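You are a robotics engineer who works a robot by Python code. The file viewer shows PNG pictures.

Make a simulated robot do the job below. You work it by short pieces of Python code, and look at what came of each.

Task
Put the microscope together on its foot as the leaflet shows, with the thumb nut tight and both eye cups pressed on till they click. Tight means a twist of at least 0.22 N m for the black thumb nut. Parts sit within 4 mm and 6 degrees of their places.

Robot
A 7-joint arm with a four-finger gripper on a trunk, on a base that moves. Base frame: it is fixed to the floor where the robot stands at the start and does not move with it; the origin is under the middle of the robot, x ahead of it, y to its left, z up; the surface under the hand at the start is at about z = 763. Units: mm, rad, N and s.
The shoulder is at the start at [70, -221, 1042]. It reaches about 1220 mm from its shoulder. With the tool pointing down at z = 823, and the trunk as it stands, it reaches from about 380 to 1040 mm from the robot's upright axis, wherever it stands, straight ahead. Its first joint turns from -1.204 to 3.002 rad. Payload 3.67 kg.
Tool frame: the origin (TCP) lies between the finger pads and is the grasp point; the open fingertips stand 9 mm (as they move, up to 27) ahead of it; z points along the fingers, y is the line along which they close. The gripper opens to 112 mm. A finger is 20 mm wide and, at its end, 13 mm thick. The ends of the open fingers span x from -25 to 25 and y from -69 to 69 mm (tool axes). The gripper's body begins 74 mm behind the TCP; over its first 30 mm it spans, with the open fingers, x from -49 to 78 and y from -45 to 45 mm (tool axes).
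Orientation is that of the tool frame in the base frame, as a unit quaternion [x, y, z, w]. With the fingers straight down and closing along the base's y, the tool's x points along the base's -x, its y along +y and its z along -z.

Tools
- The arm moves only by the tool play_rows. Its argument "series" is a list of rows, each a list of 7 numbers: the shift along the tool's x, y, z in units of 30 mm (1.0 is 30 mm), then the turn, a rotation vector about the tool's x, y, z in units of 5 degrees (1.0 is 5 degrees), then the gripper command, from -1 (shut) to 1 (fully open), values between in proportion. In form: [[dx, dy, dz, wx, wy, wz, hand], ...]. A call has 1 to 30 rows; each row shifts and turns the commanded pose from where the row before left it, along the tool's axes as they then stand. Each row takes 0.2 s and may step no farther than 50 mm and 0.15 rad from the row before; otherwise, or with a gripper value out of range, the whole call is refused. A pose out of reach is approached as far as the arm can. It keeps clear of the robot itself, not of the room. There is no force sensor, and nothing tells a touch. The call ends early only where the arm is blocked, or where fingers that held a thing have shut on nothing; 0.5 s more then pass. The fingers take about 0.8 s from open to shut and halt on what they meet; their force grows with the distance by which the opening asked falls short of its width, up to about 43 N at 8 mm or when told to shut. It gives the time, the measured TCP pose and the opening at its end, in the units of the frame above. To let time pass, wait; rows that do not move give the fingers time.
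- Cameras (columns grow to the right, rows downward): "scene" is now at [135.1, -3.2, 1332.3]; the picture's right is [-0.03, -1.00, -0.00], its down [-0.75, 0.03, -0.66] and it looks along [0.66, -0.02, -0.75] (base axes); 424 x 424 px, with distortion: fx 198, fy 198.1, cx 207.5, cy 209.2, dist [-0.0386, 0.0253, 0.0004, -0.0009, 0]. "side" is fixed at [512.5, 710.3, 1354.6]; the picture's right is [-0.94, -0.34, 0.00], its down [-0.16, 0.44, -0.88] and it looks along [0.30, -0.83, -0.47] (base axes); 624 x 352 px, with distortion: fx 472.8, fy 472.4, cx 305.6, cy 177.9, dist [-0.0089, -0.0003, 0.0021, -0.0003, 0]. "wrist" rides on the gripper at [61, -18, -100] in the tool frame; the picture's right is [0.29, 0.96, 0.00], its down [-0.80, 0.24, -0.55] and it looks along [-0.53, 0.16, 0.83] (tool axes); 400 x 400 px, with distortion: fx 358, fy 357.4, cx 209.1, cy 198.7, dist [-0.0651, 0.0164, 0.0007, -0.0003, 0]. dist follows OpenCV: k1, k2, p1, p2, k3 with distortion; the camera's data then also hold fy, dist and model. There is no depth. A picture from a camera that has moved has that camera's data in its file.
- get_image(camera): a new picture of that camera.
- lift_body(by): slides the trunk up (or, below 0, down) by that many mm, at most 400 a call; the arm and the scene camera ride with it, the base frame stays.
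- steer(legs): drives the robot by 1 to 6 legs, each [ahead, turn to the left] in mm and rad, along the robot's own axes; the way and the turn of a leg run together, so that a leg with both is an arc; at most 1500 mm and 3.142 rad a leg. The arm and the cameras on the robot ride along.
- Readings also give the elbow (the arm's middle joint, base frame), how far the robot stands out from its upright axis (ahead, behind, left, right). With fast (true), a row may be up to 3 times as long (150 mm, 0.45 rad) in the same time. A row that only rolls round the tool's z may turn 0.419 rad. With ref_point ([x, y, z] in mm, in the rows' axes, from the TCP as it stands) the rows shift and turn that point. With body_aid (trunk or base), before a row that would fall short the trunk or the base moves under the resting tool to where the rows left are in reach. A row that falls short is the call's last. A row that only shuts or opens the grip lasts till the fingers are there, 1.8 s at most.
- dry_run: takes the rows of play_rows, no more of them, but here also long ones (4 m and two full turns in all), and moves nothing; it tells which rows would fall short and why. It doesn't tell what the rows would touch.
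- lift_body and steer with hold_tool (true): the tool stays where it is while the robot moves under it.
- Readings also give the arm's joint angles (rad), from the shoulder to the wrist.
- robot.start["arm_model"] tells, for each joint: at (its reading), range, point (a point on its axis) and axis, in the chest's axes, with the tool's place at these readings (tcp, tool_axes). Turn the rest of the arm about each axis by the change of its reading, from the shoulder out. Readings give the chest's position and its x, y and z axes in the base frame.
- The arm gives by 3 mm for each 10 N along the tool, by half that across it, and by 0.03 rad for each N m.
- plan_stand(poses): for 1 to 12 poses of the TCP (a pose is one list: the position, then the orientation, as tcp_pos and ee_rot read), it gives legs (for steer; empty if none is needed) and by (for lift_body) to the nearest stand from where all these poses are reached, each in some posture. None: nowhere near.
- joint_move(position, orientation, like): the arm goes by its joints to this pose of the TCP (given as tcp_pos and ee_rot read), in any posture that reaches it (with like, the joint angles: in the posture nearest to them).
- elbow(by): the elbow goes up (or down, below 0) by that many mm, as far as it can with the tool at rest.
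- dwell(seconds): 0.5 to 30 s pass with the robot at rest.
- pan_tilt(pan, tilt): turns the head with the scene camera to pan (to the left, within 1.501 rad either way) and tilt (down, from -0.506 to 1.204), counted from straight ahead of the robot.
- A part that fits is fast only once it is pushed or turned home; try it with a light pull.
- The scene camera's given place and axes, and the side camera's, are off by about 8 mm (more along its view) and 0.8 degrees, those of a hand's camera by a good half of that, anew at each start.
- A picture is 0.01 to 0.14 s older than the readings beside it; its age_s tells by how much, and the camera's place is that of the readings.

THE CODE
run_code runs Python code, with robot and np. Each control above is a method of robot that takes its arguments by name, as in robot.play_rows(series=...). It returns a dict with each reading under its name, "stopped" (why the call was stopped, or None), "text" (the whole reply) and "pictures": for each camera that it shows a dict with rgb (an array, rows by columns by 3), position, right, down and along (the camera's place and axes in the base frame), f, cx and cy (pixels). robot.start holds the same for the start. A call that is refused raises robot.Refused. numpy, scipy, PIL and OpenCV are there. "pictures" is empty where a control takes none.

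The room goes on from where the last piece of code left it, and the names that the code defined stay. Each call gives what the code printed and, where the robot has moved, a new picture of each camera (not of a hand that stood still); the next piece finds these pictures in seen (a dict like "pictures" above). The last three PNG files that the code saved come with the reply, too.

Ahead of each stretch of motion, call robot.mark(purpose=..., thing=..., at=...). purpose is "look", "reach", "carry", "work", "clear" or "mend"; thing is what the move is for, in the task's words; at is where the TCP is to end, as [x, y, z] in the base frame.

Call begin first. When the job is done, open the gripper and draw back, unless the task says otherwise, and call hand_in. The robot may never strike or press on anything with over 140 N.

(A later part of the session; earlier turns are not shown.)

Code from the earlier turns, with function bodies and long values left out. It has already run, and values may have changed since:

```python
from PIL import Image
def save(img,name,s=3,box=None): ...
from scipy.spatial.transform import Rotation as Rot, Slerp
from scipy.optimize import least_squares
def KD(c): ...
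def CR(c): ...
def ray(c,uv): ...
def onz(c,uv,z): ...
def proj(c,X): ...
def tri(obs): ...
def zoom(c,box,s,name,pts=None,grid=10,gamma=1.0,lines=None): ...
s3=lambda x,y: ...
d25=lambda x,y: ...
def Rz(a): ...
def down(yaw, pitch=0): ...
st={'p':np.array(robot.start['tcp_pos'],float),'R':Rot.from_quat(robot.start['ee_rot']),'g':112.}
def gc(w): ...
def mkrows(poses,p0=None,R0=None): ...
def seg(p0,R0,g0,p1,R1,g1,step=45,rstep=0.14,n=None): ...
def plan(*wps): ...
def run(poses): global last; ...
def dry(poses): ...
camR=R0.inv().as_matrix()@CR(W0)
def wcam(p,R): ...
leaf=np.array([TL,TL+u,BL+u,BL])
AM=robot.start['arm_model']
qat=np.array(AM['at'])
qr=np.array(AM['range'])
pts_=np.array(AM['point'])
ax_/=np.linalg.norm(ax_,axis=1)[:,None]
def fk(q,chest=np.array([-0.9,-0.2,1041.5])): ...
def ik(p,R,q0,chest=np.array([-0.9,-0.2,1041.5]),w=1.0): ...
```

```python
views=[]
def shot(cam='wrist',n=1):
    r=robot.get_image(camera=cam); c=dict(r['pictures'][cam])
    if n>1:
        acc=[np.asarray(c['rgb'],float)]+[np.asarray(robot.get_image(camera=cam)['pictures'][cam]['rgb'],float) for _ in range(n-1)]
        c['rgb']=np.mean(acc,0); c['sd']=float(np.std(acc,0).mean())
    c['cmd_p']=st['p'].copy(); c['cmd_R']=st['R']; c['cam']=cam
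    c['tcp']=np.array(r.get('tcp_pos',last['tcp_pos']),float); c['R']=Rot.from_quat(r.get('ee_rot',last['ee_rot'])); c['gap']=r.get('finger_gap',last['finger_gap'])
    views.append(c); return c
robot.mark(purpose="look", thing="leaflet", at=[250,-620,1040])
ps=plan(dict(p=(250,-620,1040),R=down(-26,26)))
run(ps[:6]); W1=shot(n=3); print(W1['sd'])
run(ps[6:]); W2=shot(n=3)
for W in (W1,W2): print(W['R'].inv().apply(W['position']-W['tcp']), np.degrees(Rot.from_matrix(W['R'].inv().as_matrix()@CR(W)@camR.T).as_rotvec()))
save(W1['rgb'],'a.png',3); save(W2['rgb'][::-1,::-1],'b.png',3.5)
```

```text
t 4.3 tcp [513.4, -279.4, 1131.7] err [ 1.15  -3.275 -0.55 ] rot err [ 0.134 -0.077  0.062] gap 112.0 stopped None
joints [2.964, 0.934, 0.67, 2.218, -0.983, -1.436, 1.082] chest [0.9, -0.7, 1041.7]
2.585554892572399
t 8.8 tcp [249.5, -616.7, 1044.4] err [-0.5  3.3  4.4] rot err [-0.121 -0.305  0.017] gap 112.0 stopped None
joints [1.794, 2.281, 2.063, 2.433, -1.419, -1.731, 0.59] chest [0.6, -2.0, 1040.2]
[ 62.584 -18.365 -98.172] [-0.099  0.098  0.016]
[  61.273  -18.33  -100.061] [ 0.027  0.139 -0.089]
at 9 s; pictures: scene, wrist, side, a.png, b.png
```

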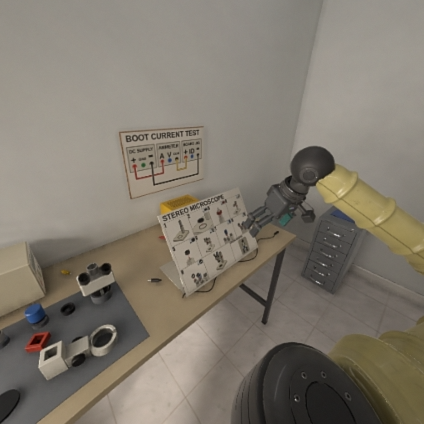

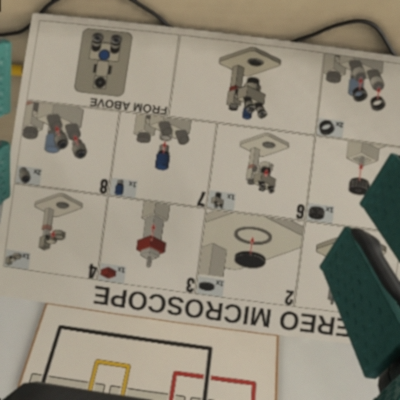

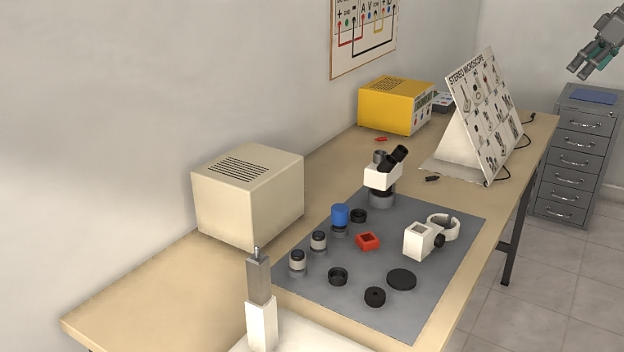

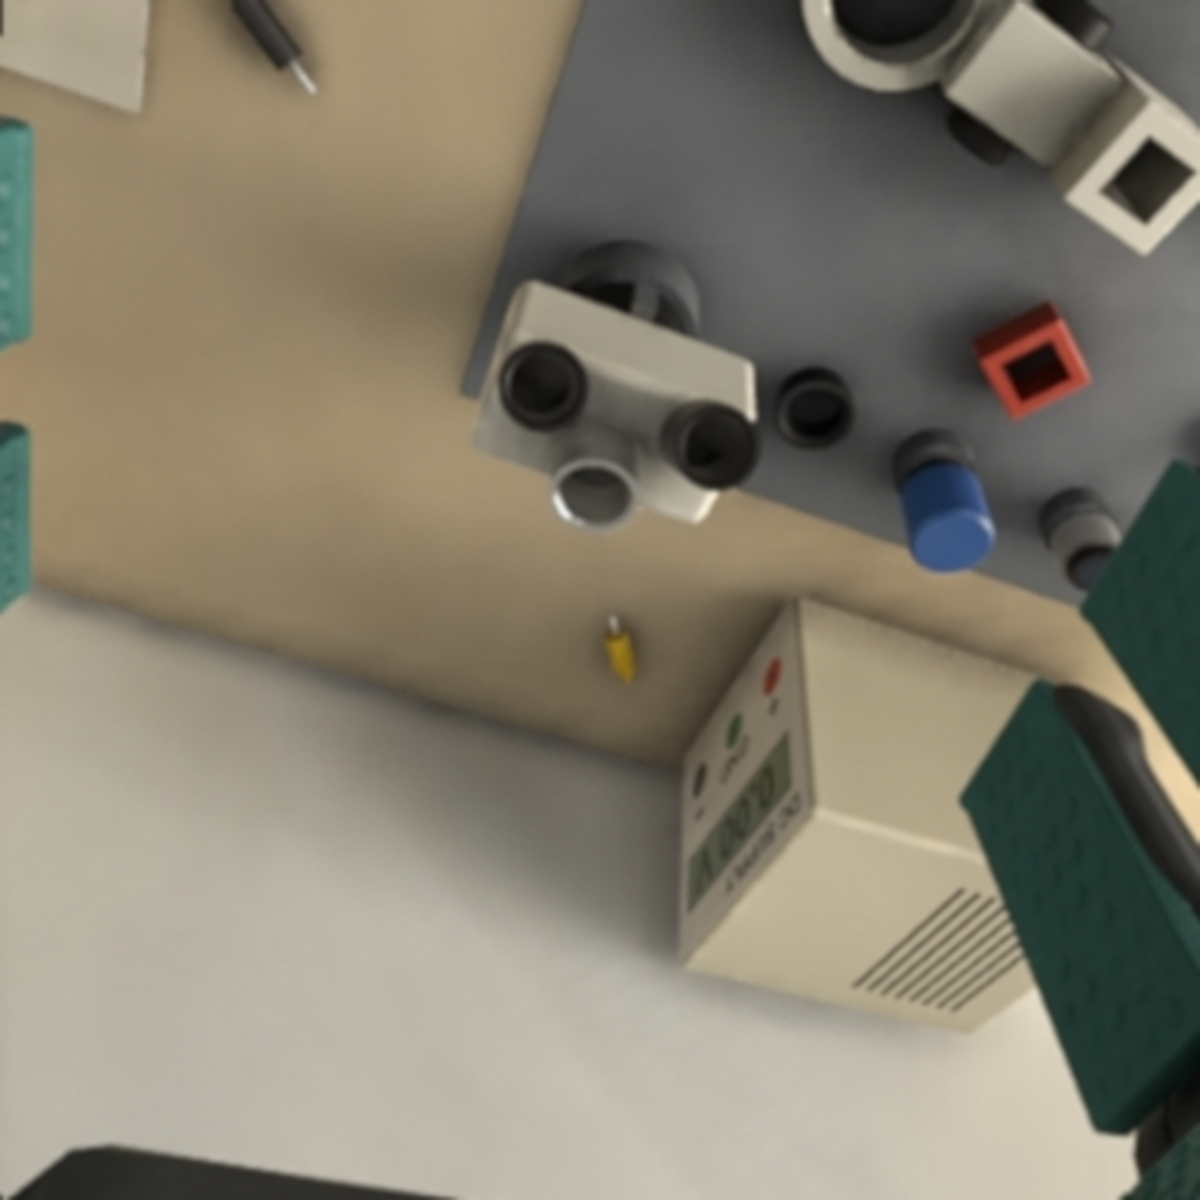

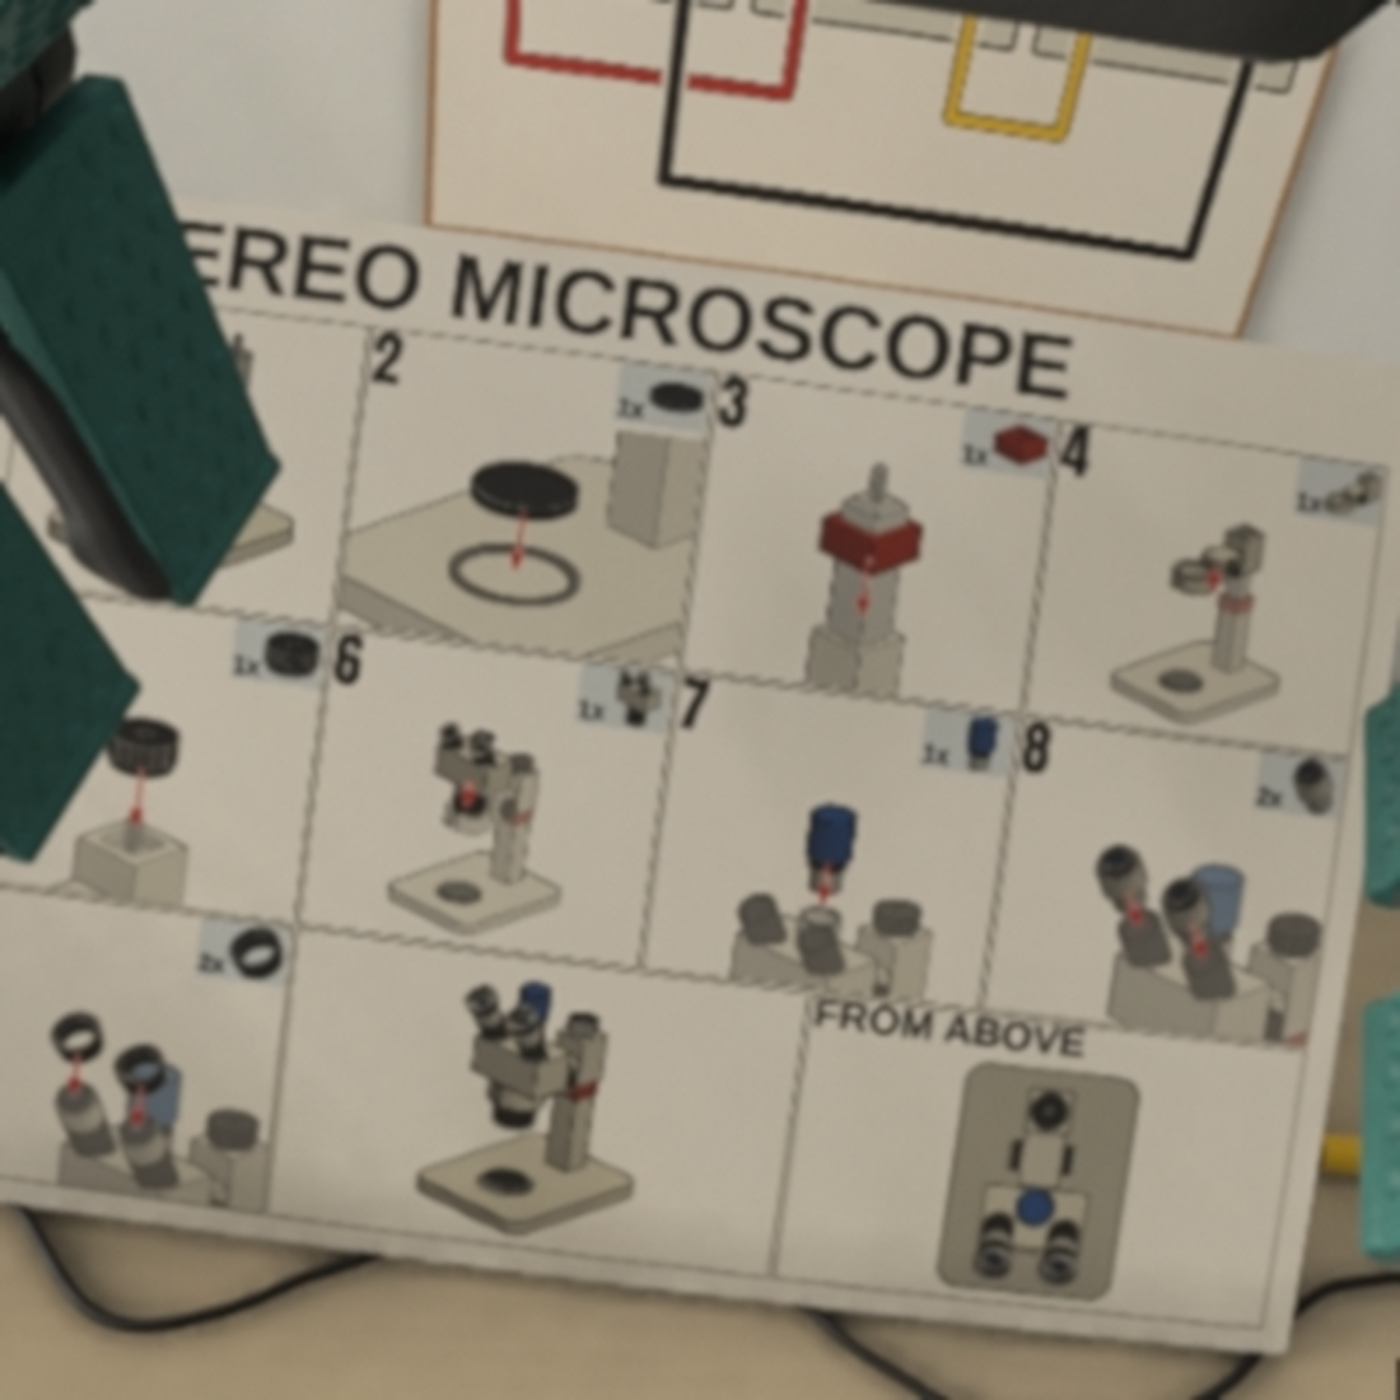

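```python
print(last['text'])
for i in range(2):
    r=robot.get_image(camera='wrist'); print(r['text'], r['pictures']['wrist']['position'], list(r.keys()))
W2=shot(n=16)
from scipy.ndimage import gaussian_filter
def sharp(a,sig=1.0,it=15):
    a=np.asarray(a,float)+1; e=a.copy(); G=lambda x:gaussian_filter(x,(sig,sig,0))
    for _ in range(it): e*=G(a/G(e))
    return (e-1).clip(0,255)
A=sharp(W2['rgb'],1.0,25)[::-1,::-1]*1.25
A=A.clip(0,255)
save(A,'a.png',7,(190,100,400,300)); save(A,'b.png',7,(0,170,200,370)); save(A,'c.png',8,(220,270,380,390))
```

```text
t: 8.8
tcp_pos: [249.5, -616.7, 1044.4]
ee_rot: [0.219, 0.949, -0.051, 0.222]
finger_gap: 112.0
joint angles: [1.794, 2.281, 2.063, 2.433, -1.419, -1.731, 0.59]
elbow: [-241.9, -638.6, 989.3]
joints allow a turn about the tool's z of: [2.443, -3.491]
trunk travel left (down, up): [-490.0, 350.0]
robot x, y, heading: [2.8, -0.3, -0.001]
stands out: [304.0, 336.0, 300.0, 726.0]
chest position: [0.6, -2.0, 1040.2]
chest axes: [[1.0, -0.0002, -0.0001], [0.0002, 1.0, 0.0006], [0.0001, -0.0006, 1.0]]
head pan, tilt: [-0.979, 0.499]
taken [ 152.2 -589.7 1106.9] ['stopped', 'text', 'taken', 'pictures']
taken [ 152.2 -589.7 1106.9] ['stopped', 'text', 'taken', 'pictures']
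at 9 s; pictures: a.png, b.png, c.png
```

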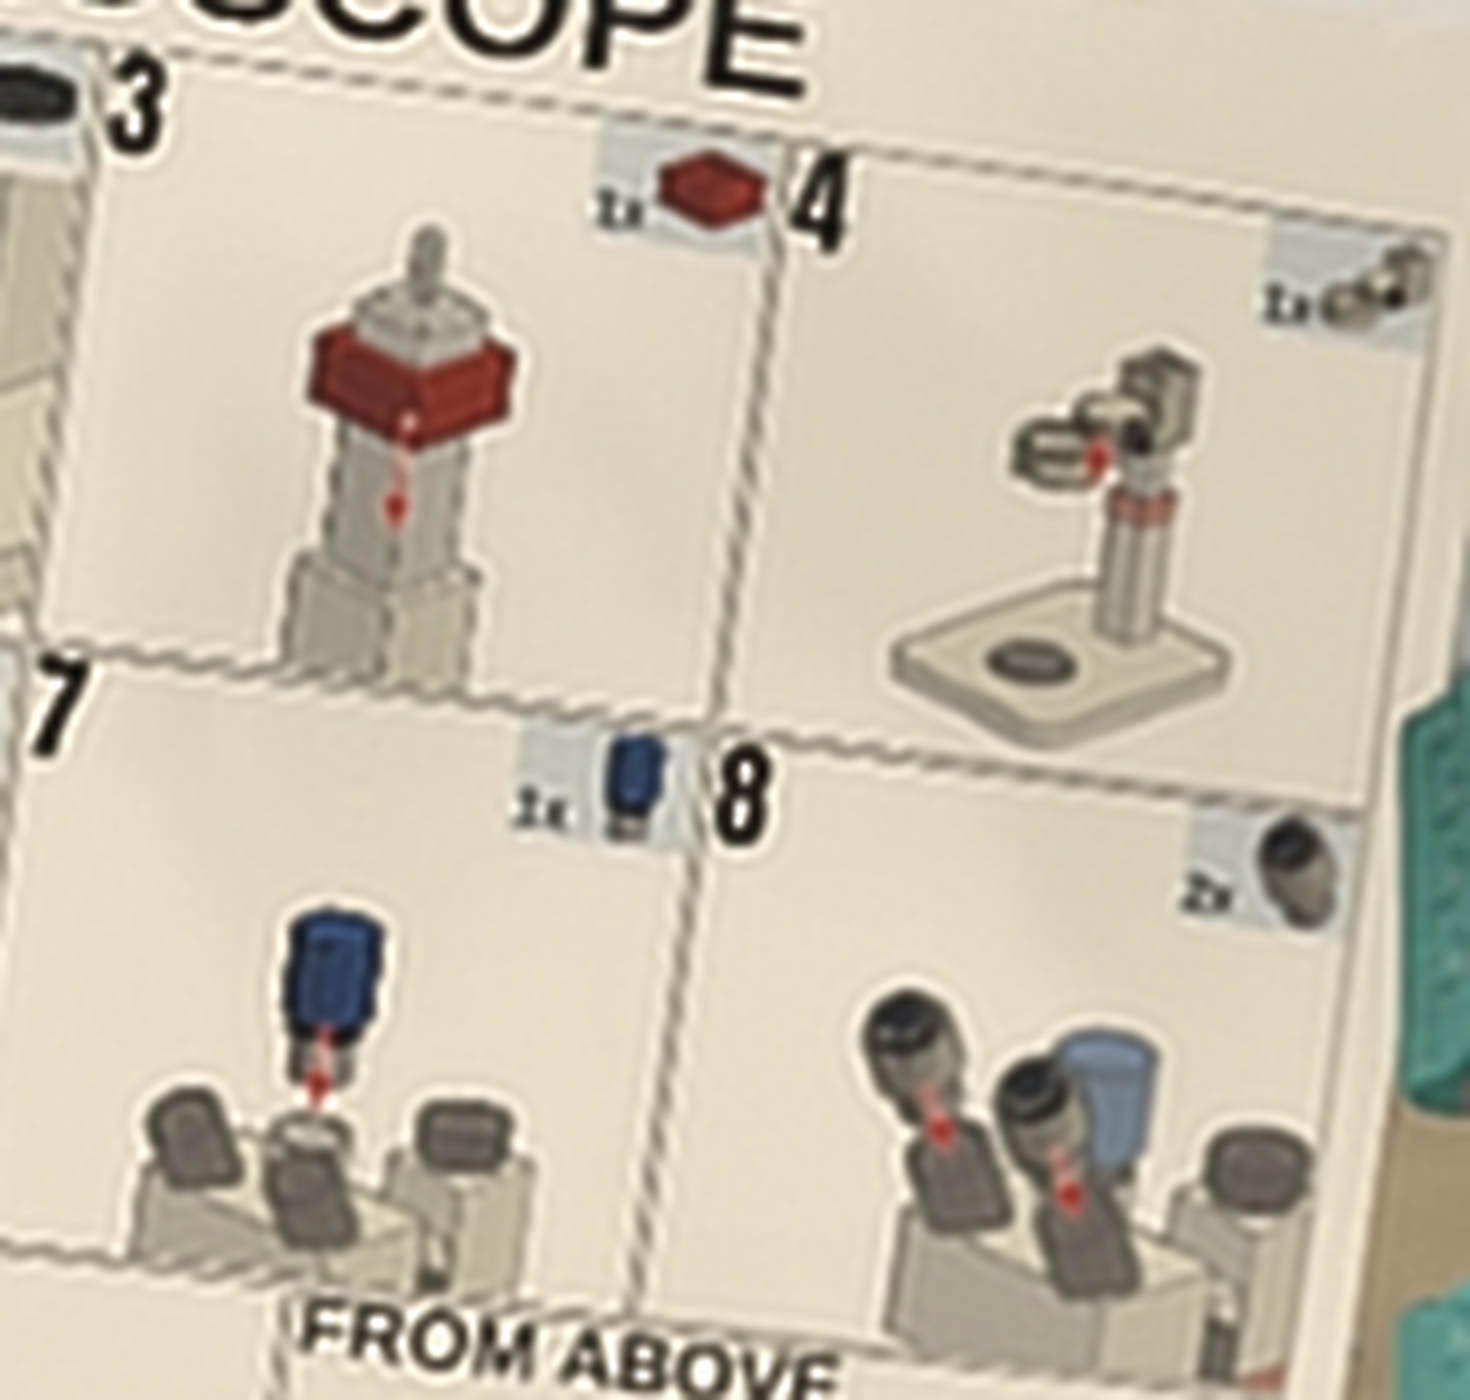

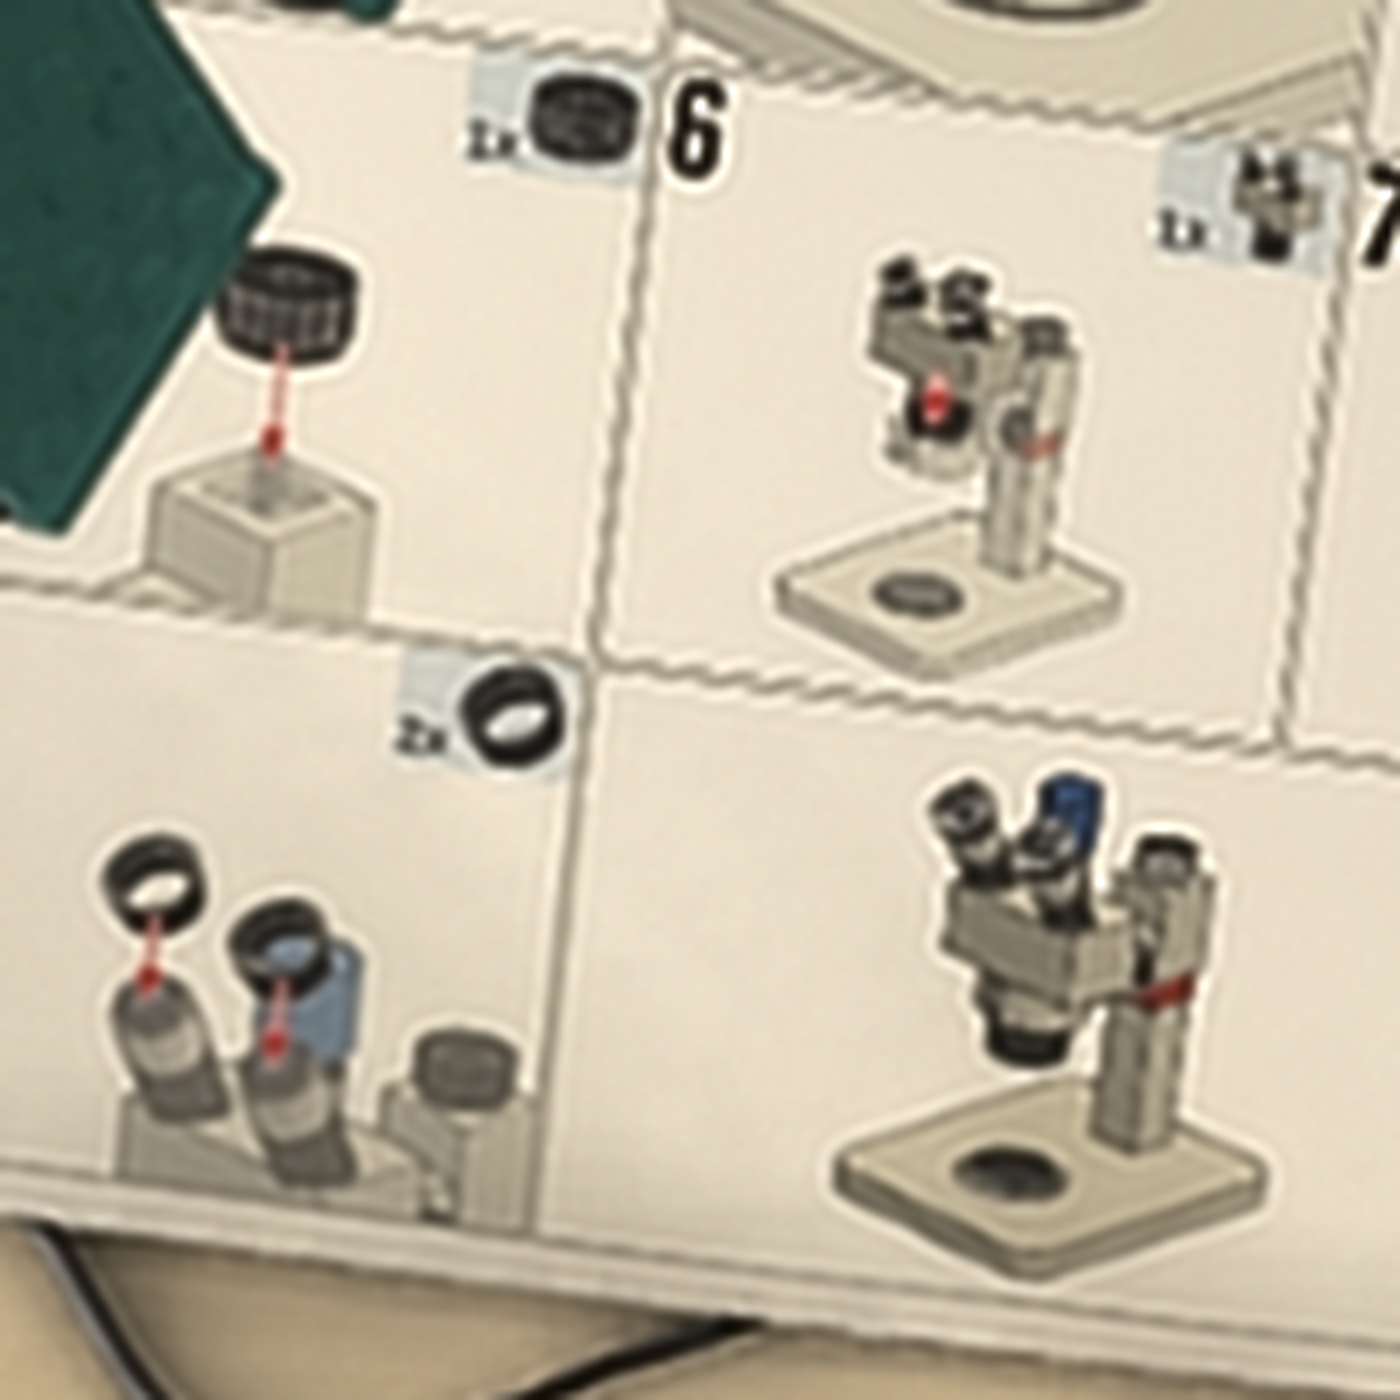

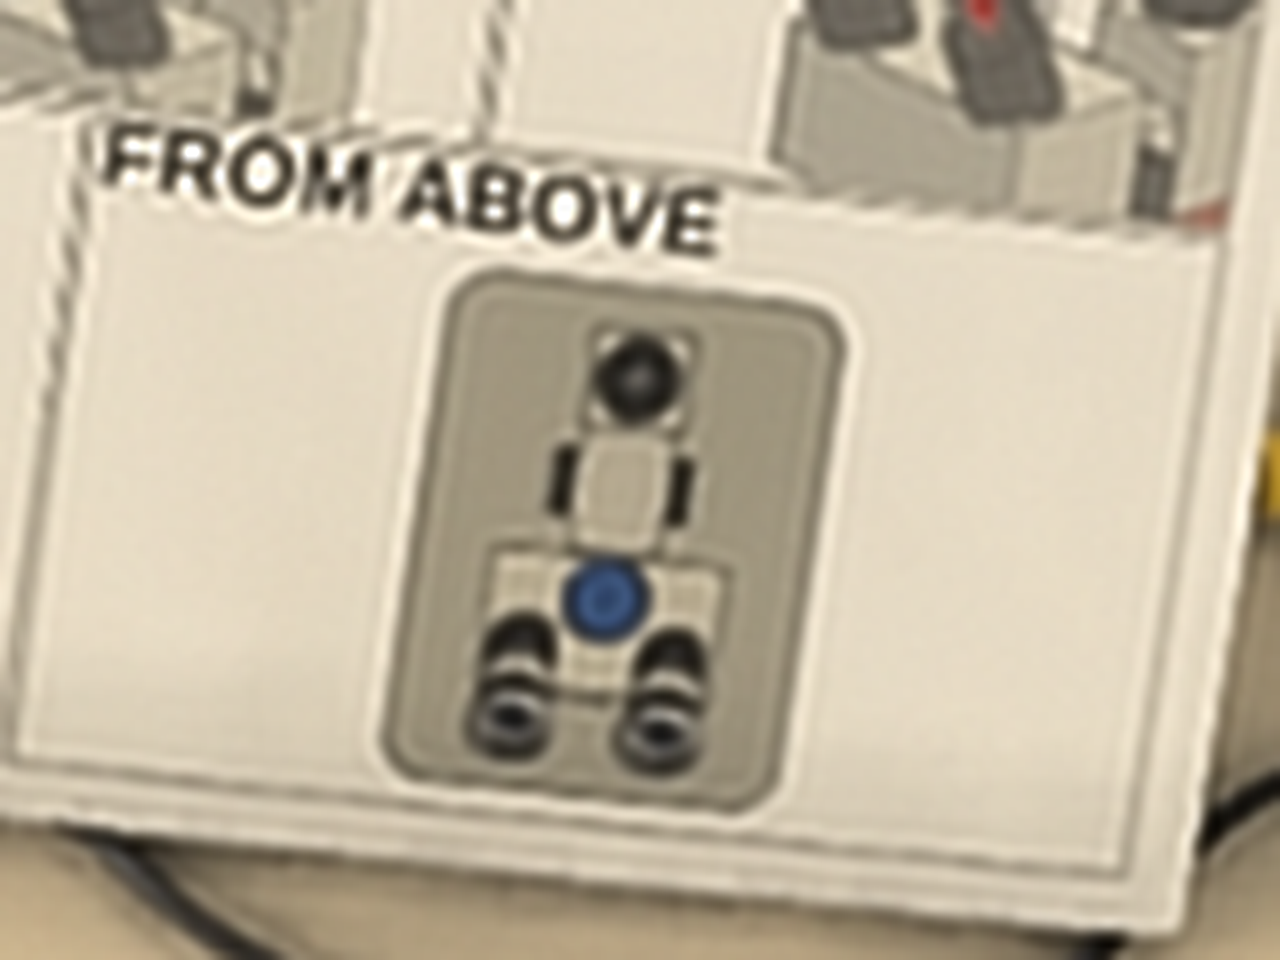

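```python
for W in (W1,W2): print(W['cmd_R'].inv().apply(W['position']-W['cmd_p']))
robot.mark(purpose="reach", thing="black stage plate", at=[573,-2,790])
r=robot.pan_tilt(pan=0.12,tilt=0.72); print(r['tcp_pos'],r['ee_rot'])
ps=plan(dict(p=(565,-5,910),R=down(20,0),g=84))
print(len(ps)); dry(ps)
run(ps[:10]); print(last['elbow']); W3=shot(n=4); S1=shot('scene',8); D1=shot('side',8)
save(W3['rgb'],'a.png',3)
zoom(S1,(110,150,340,300),6,'b.png')
```

```text
[ 61.109 -21.685 -97.164]
[  61.617  -15.639 -104.486]
[249.5, -616.8, 1044.3] [0.219, 0.949, -0.051, 0.221]
16
would fall short: row 2, 3, 4, 5, 6, 7, 8, 9 (row 2: joint 4 at its end (1 is at the shoulder); short by 21.0 mm and 0.017 rad; another posture of the arm reaches the last pose; with body_aid the robot looks for a place from which the rows are in reach)
t 11.3 tcp [280.8, -560.9, 1028.9] err [-166.075 -325.275   70.15 ] rot err [ -0.605 -13.936 -24.106] gap 108.8 stopped None
joints [1.752, 2.185, 2.063, 2.51, -1.388, -1.728, 0.696] chest [0.1, -2.1, 1040.1]
[-200.2, -664.0, 1008.0]
at 11 s; pictures: scene, wrist, side, a.png, b.png
```

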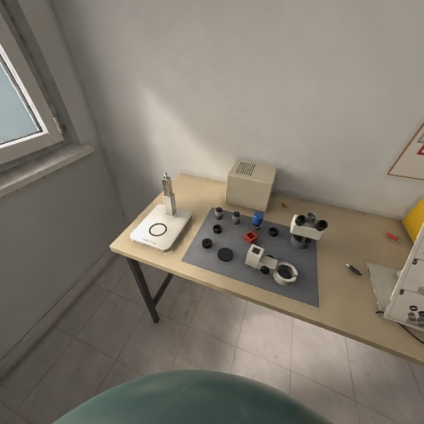

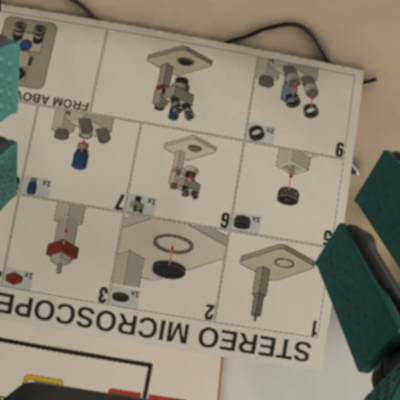

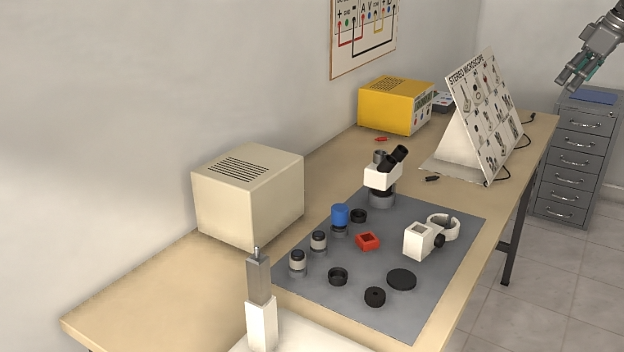

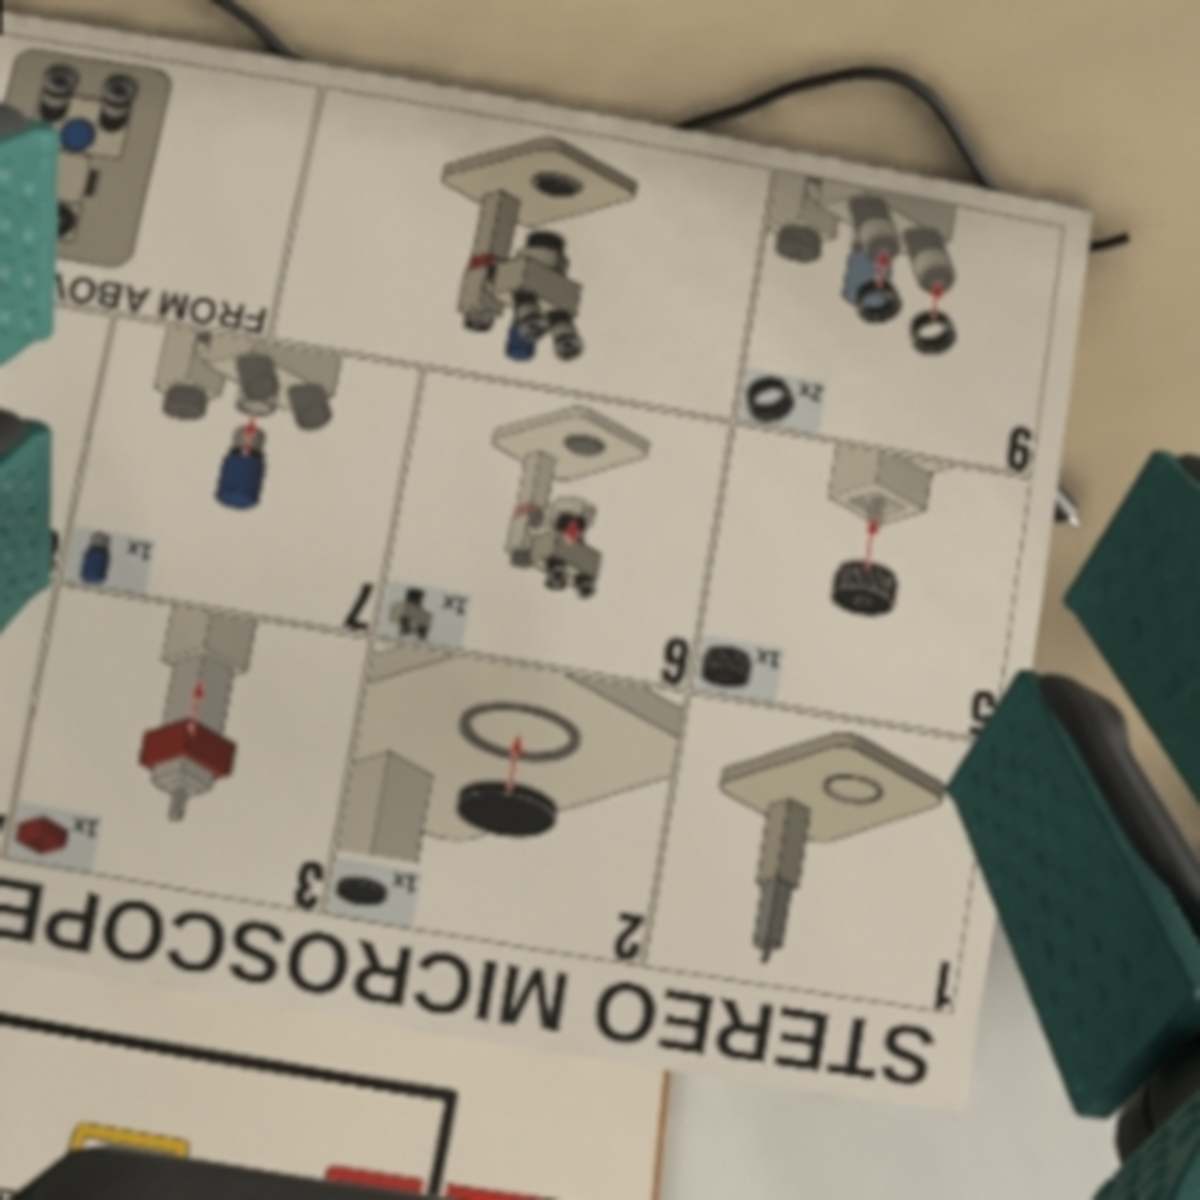

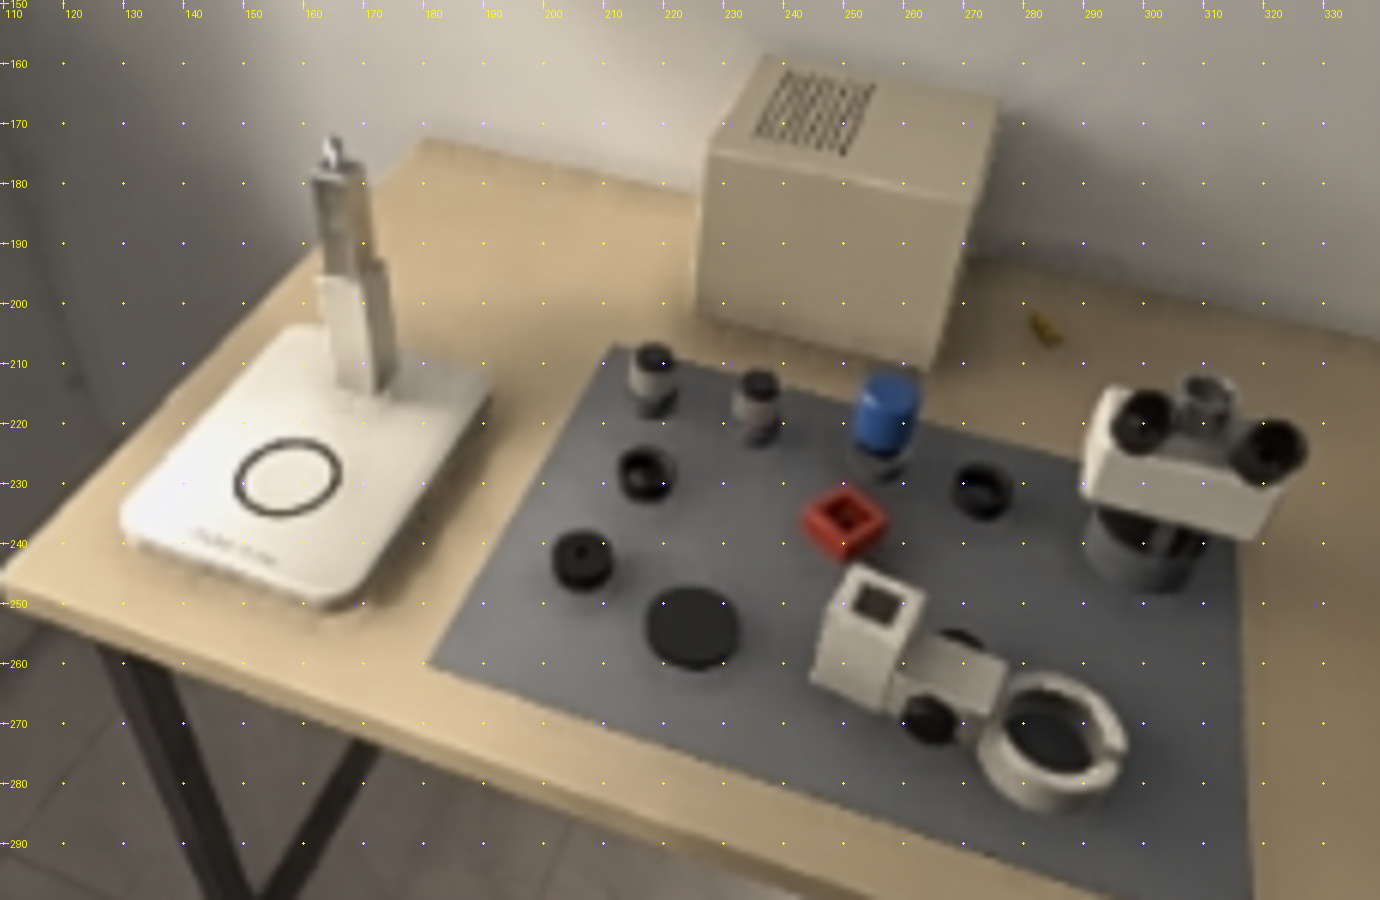

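```python
print(last['text'])
def sync(r=None):
    r=r or last
    st['p']=np.array(r['tcp_pos'],float); st['R']=Rot.from_quat(r['ee_rot'])
sync(); st['g']=108.5
W3['cmd_p']=st['p'].copy();W3['cmd_R']=st['R']
def bez(ctrl,R1=None,g1=None,step=45,rstep=0.14,p0=None,R0=None,g0=None,rwin=(0,1),gwin=(0,1)):
    p0=st['p'] if p0 is None else p0; R0=st['R'] if R0 is None else R0; g0=st['g'] if g0 is None else g0
    R1=R0 if R1 is None else R1; g1=g0 if g1 is None else g1
    C=np.array([p0,*ctrl],float); T=np.linspace(0,1,400)
    from scipy.special import comb
    n=len(C)-1; X=sum(comb(n,i)*((1-T)**(n-i)*T**i)[:,None]*C[i] for i in range(n+1))
    s=np.r_[0,np.cumsum(np.linalg.norm(np.diff(X,axis=0),axis=1))]
    rv=(R0.inv()*R1).as_rotvec()
    N=max(1,int(np.ceil(s[-1]/step)),int(np.ceil(np.linalg.norm(rv)/rstep/(rwin[1]-rwin[0]))))
    out=[]
    for t in np.arange(1,N+1)/N:
        p=np.array([np.interp(t*s[-1],s,X[:,k]) for k in range(3)])
        a=np.clip((t-rwin[0])/(rwin[1]-rwin[0]),0,1); b=np.clip((t-gwin[0])/(gwin[1]-gwin[0]),0,1)
        out.append((p,R0*Rot.from_rotvec(rv*a),g0+(g1-g0)*b))
    return out
def go(poses):
    t=robot.dry_run(series=mkrows(poses[:30]))['text']
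    if 'every row is in reach' not in t: raise RuntimeError(t)
    return run(poses)
for c in [(520,-430,1080),(560,-380,1060)]:
    ps=bez([c,(565,-5,910)],down(20),84); print(len(ps)); dry(ps)
    print(np.array([p[0] for p in ps]).round())
```

```text
t: 11.3
tcp_pos: [280.8, -560.9, 1028.9]
ee_rot: [0.184, 0.962, -0.045, 0.198]
finger_gap: 108.8
joint angles: [1.752, 2.185, 2.063, 2.51, -1.388, -1.728, 0.696]
elbow: [-200.2, -664.0, 1008.0]
out of reach, approached as far as the arm can: row 2 (row 2: joint 4 at its end (1 is at the shoulder); short by 22.0 mm and 0.017 rad)
joints allow a turn about the tool's z of: [2.269, -3.665]
trunk travel left (down, up): [-490.0, 350.0]
robot x, y, heading: [2.7, -0.3, -0.001]
stands out: [331.0, 297.0, 300.0, 754.0]
chest position: [0.1, -2.1, 1040.1]
chest axes: [[1.0, -0.0005, 0.0004], [0.0005, 1.0, 0.0007], [-0.0004, -0.0007, 1.0]]
head pan, tilt: [0.119, 0.721]
15
every row is in reach
[[ 318. -538. 1036.]
 [ 353. -511. 1040.]
 [ 386. -480. 1041.]
 [ 415. -446. 1039.]
 [ 441. -410. 1035.]
 [ 463. -372. 1028.]
 [ 483. -333. 1019.]
 [ 500. -293. 1009.]
 [ 515. -252.  998.]
 [ 527. -211.  985.]
 [ 538. -170.  972.]
 [ 547. -129.  957.]
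 [ 554.  -88.  942.]
 [ 560.  -46.  926.]
 [ 565.   -5.  910.]]
15
every row is in reach
[[ 317. -535. 1032.]
 [ 352. -508. 1034.]
 [ 385. -477. 1034.]
 [ 416. -445. 1032.]
 [ 443. -410. 1028.]
 [ 468. -373. 1023.]
 [ 490. -335. 1015.]
 [ 509. -295. 1006.]
 [ 524. -255.  996.]
 [ 537. -213.  984.]
 [ 547. -172.  971.]
 [ 555. -130.  957.]
 [ 560.  -88.  942.]
 [ 564.  -47.  926.]
 [ 565.   -5.  910.]]
at 11 s; pictures: scene, wrist, side
```

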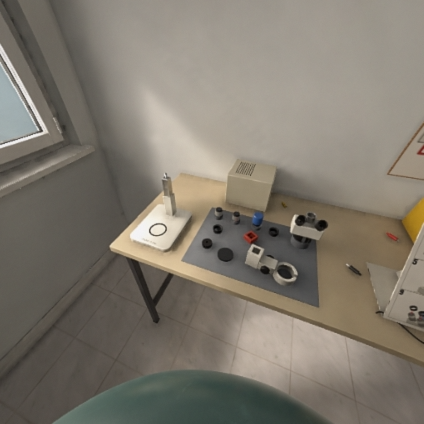

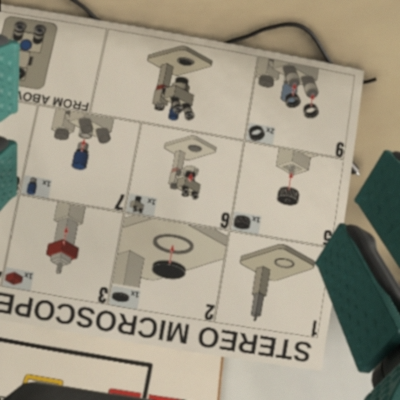

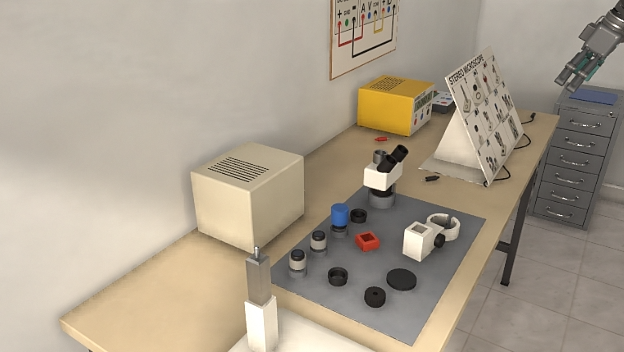

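```python
ps=bez([(500,-400,1080),(545,-12,900)],down(20),84)
go(ps[:10]); print(last['elbow']); W4=shot(n=4)
go(ps[10:]); print(last['elbow']); W5=shot(n=4); S2=shot('scene',4); D2=shot('side',4)
for W in (W3,W4,W5): print(W['R'].inv().apply(W['position']-W['tcp']),W['cmd_R'].inv().apply(W['position']-W['cmd_p']), np.degrees(Rot.from_matrix(W['R'].inv().as_matrix()@CR(W)@camR.T).as_rotvec()))
save(W4['rgb'],'a.png',3);save(W5['rgb'],'b.png',3)
```

```text
t 14.3 tcp [507.6, -211.7, 980.6] err [ 0.729 -2.757 -1.179] rot err [-0.066 -0.265  0.145] gap 92.1 stopped None
joints [1.717, 1.059, 1.827, 2.391, -1.382, -1.772, 1.234] chest [0.9, -1.9, 1040.5]
[350.9, -659.6, 1093.6]
t 15.8 tcp [541.3, -9.4, 903.2] err [-3.7  2.6  3.2] rot err [-0.338 -0.06   0.036] gap 84.1 stopped None
joints [1.607, 0.599, 1.716, 2.19, -1.45, -1.693, 1.251] chest [-0.1, -0.7, 1040.6]
[519.5, -486.7, 1063.9]
[ 62.072 -18.386 -99.837] [ 62.072 -18.386 -99.837] [-0.01  -0.072  0.091]
[ 60.576 -17.922 -99.55 ] [ 60.73  -20.72  -97.964] [0.065 0.111 0.015]
[ 61.777 -18.214 -97.63 ] [  64.252  -13.967 -101.   ] [-0.056 -0.062  0.041]
at 16 s; pictures: scene, wrist, side, a.png, b.png
```

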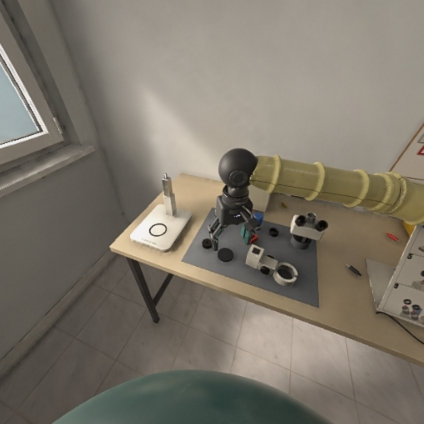

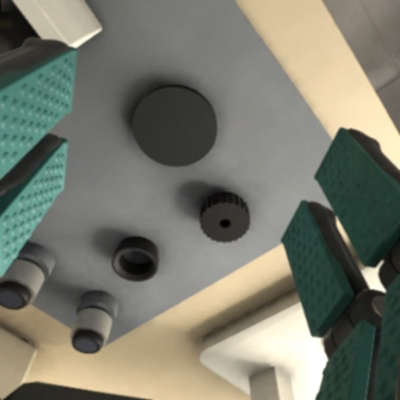

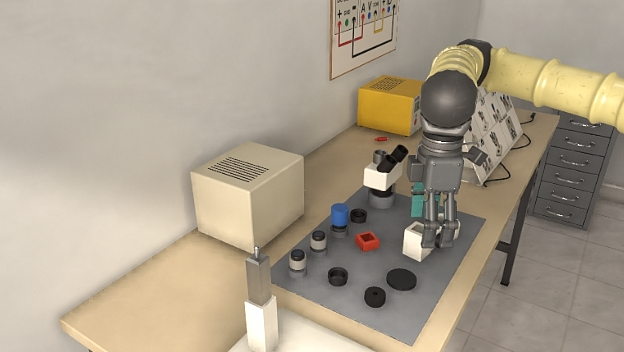

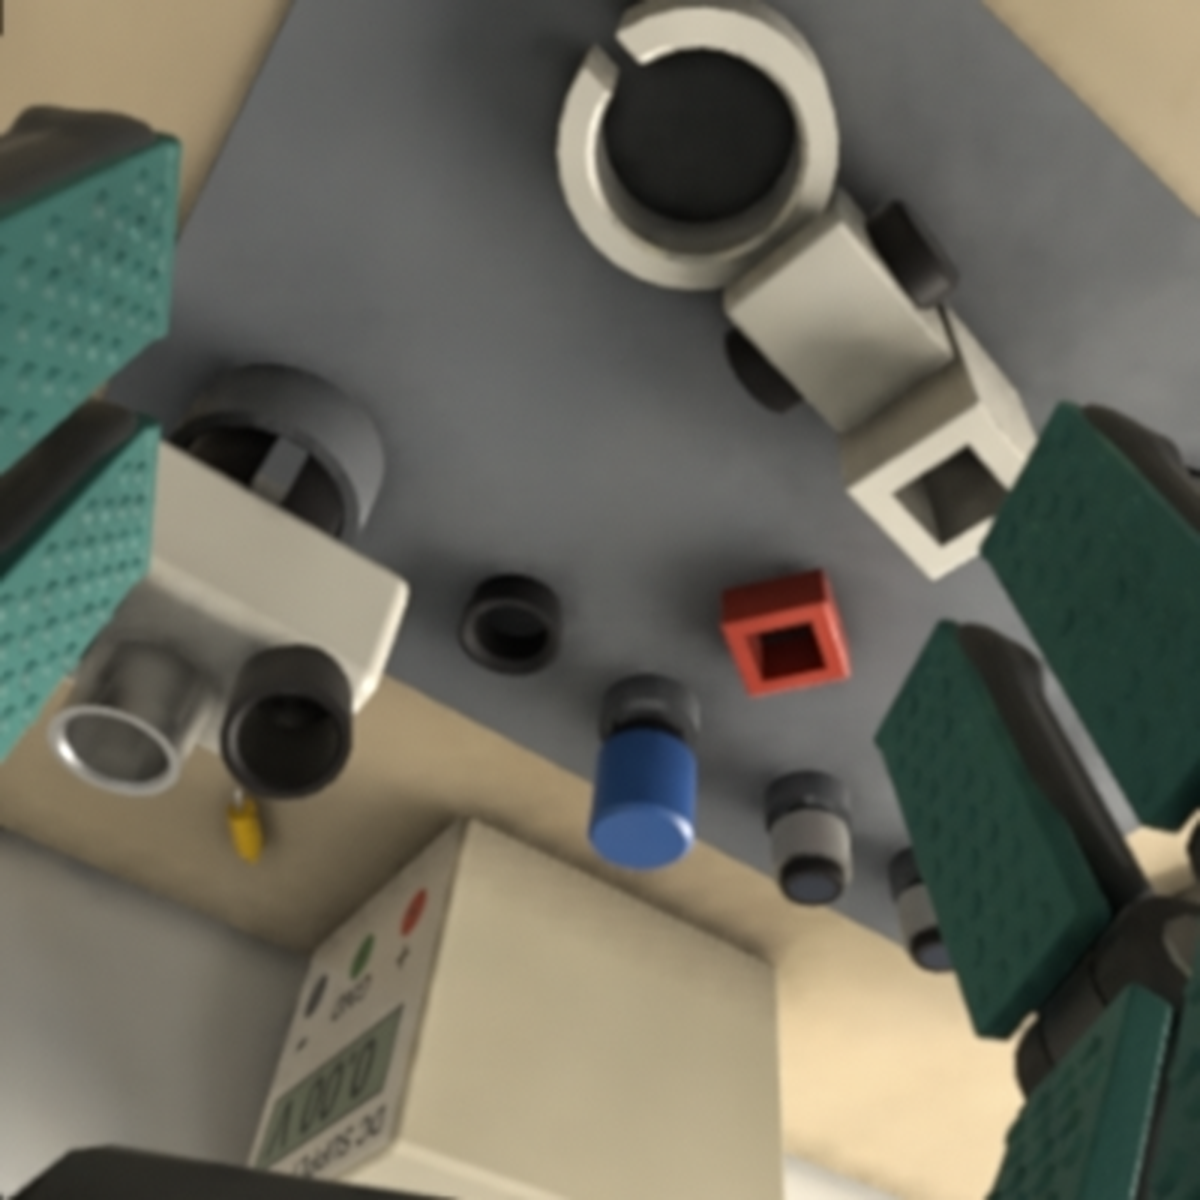

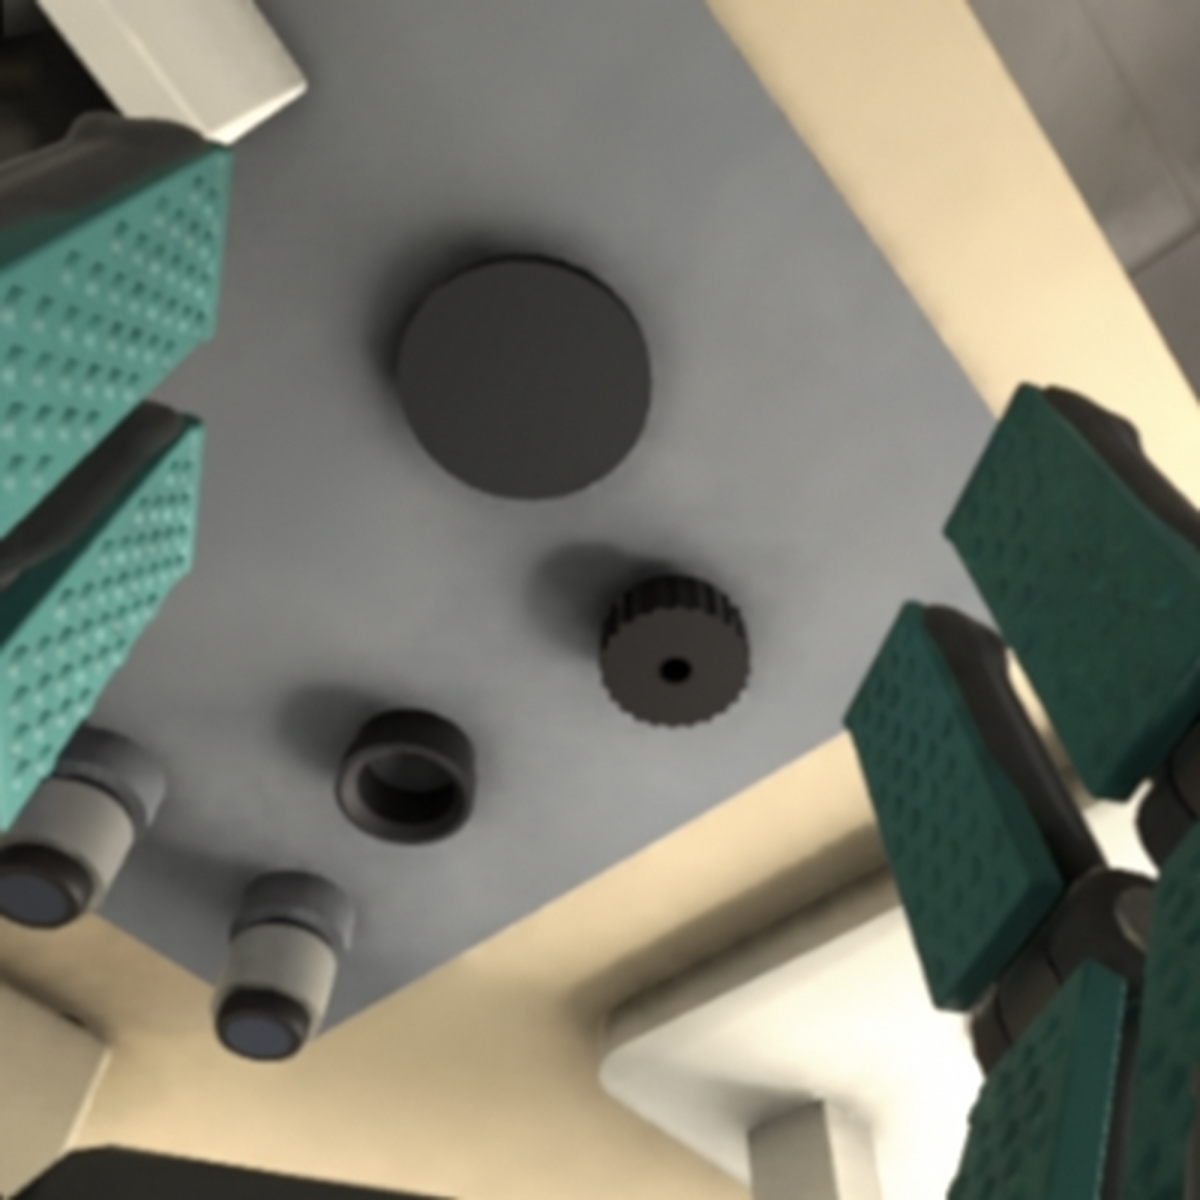

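```python
print(last['text'])
def side_by_side(ims,name):
    W=sum(i.width for i in ims);H=max(i.height for i in ims);o=Image.new('RGB',(W,H));x=0
    for i in ims:o.paste(i,(x,0));x+=i.width
    o.save(name)
side_by_side([zoom(c,(410,25,550,200),5,None) for c in (D1,D2)],'a.png')
side_by_side([zoom(c,(340,170,424,350),6,None) for c in (S1,S2)],'b.png')
```

```text
t: 15.8
tcp_pos: [541.3, -9.4, 903.2]
ee_rot: [-0.174, 0.985, -0.003, 0.0]
finger_gap: 84.1
joint angles: [1.607, 0.599, 1.716, 2.19, -1.45, -1.693, 1.251]
elbow: [519.5, -486.7, 1063.9]
joints allow a turn about the tool's z of: [1.745, -4.189]
trunk travel left (down, up): [-490.0, 350.0]
robot x, y, heading: [2.8, -0.3, -0.001]
stands out: [614.0, 280.0, 300.0, 566.0]
chest position: [-0.1, -0.7, 1040.6]
chest axes: [[1.0, -0.0005, 0.0002], [0.0005, 1.0, 0.0008], [-0.0002, -0.0008, 1.0]]
head pan, tilt: [0.119, 0.721]
at 16 s; pictures: a.png, b.png
```

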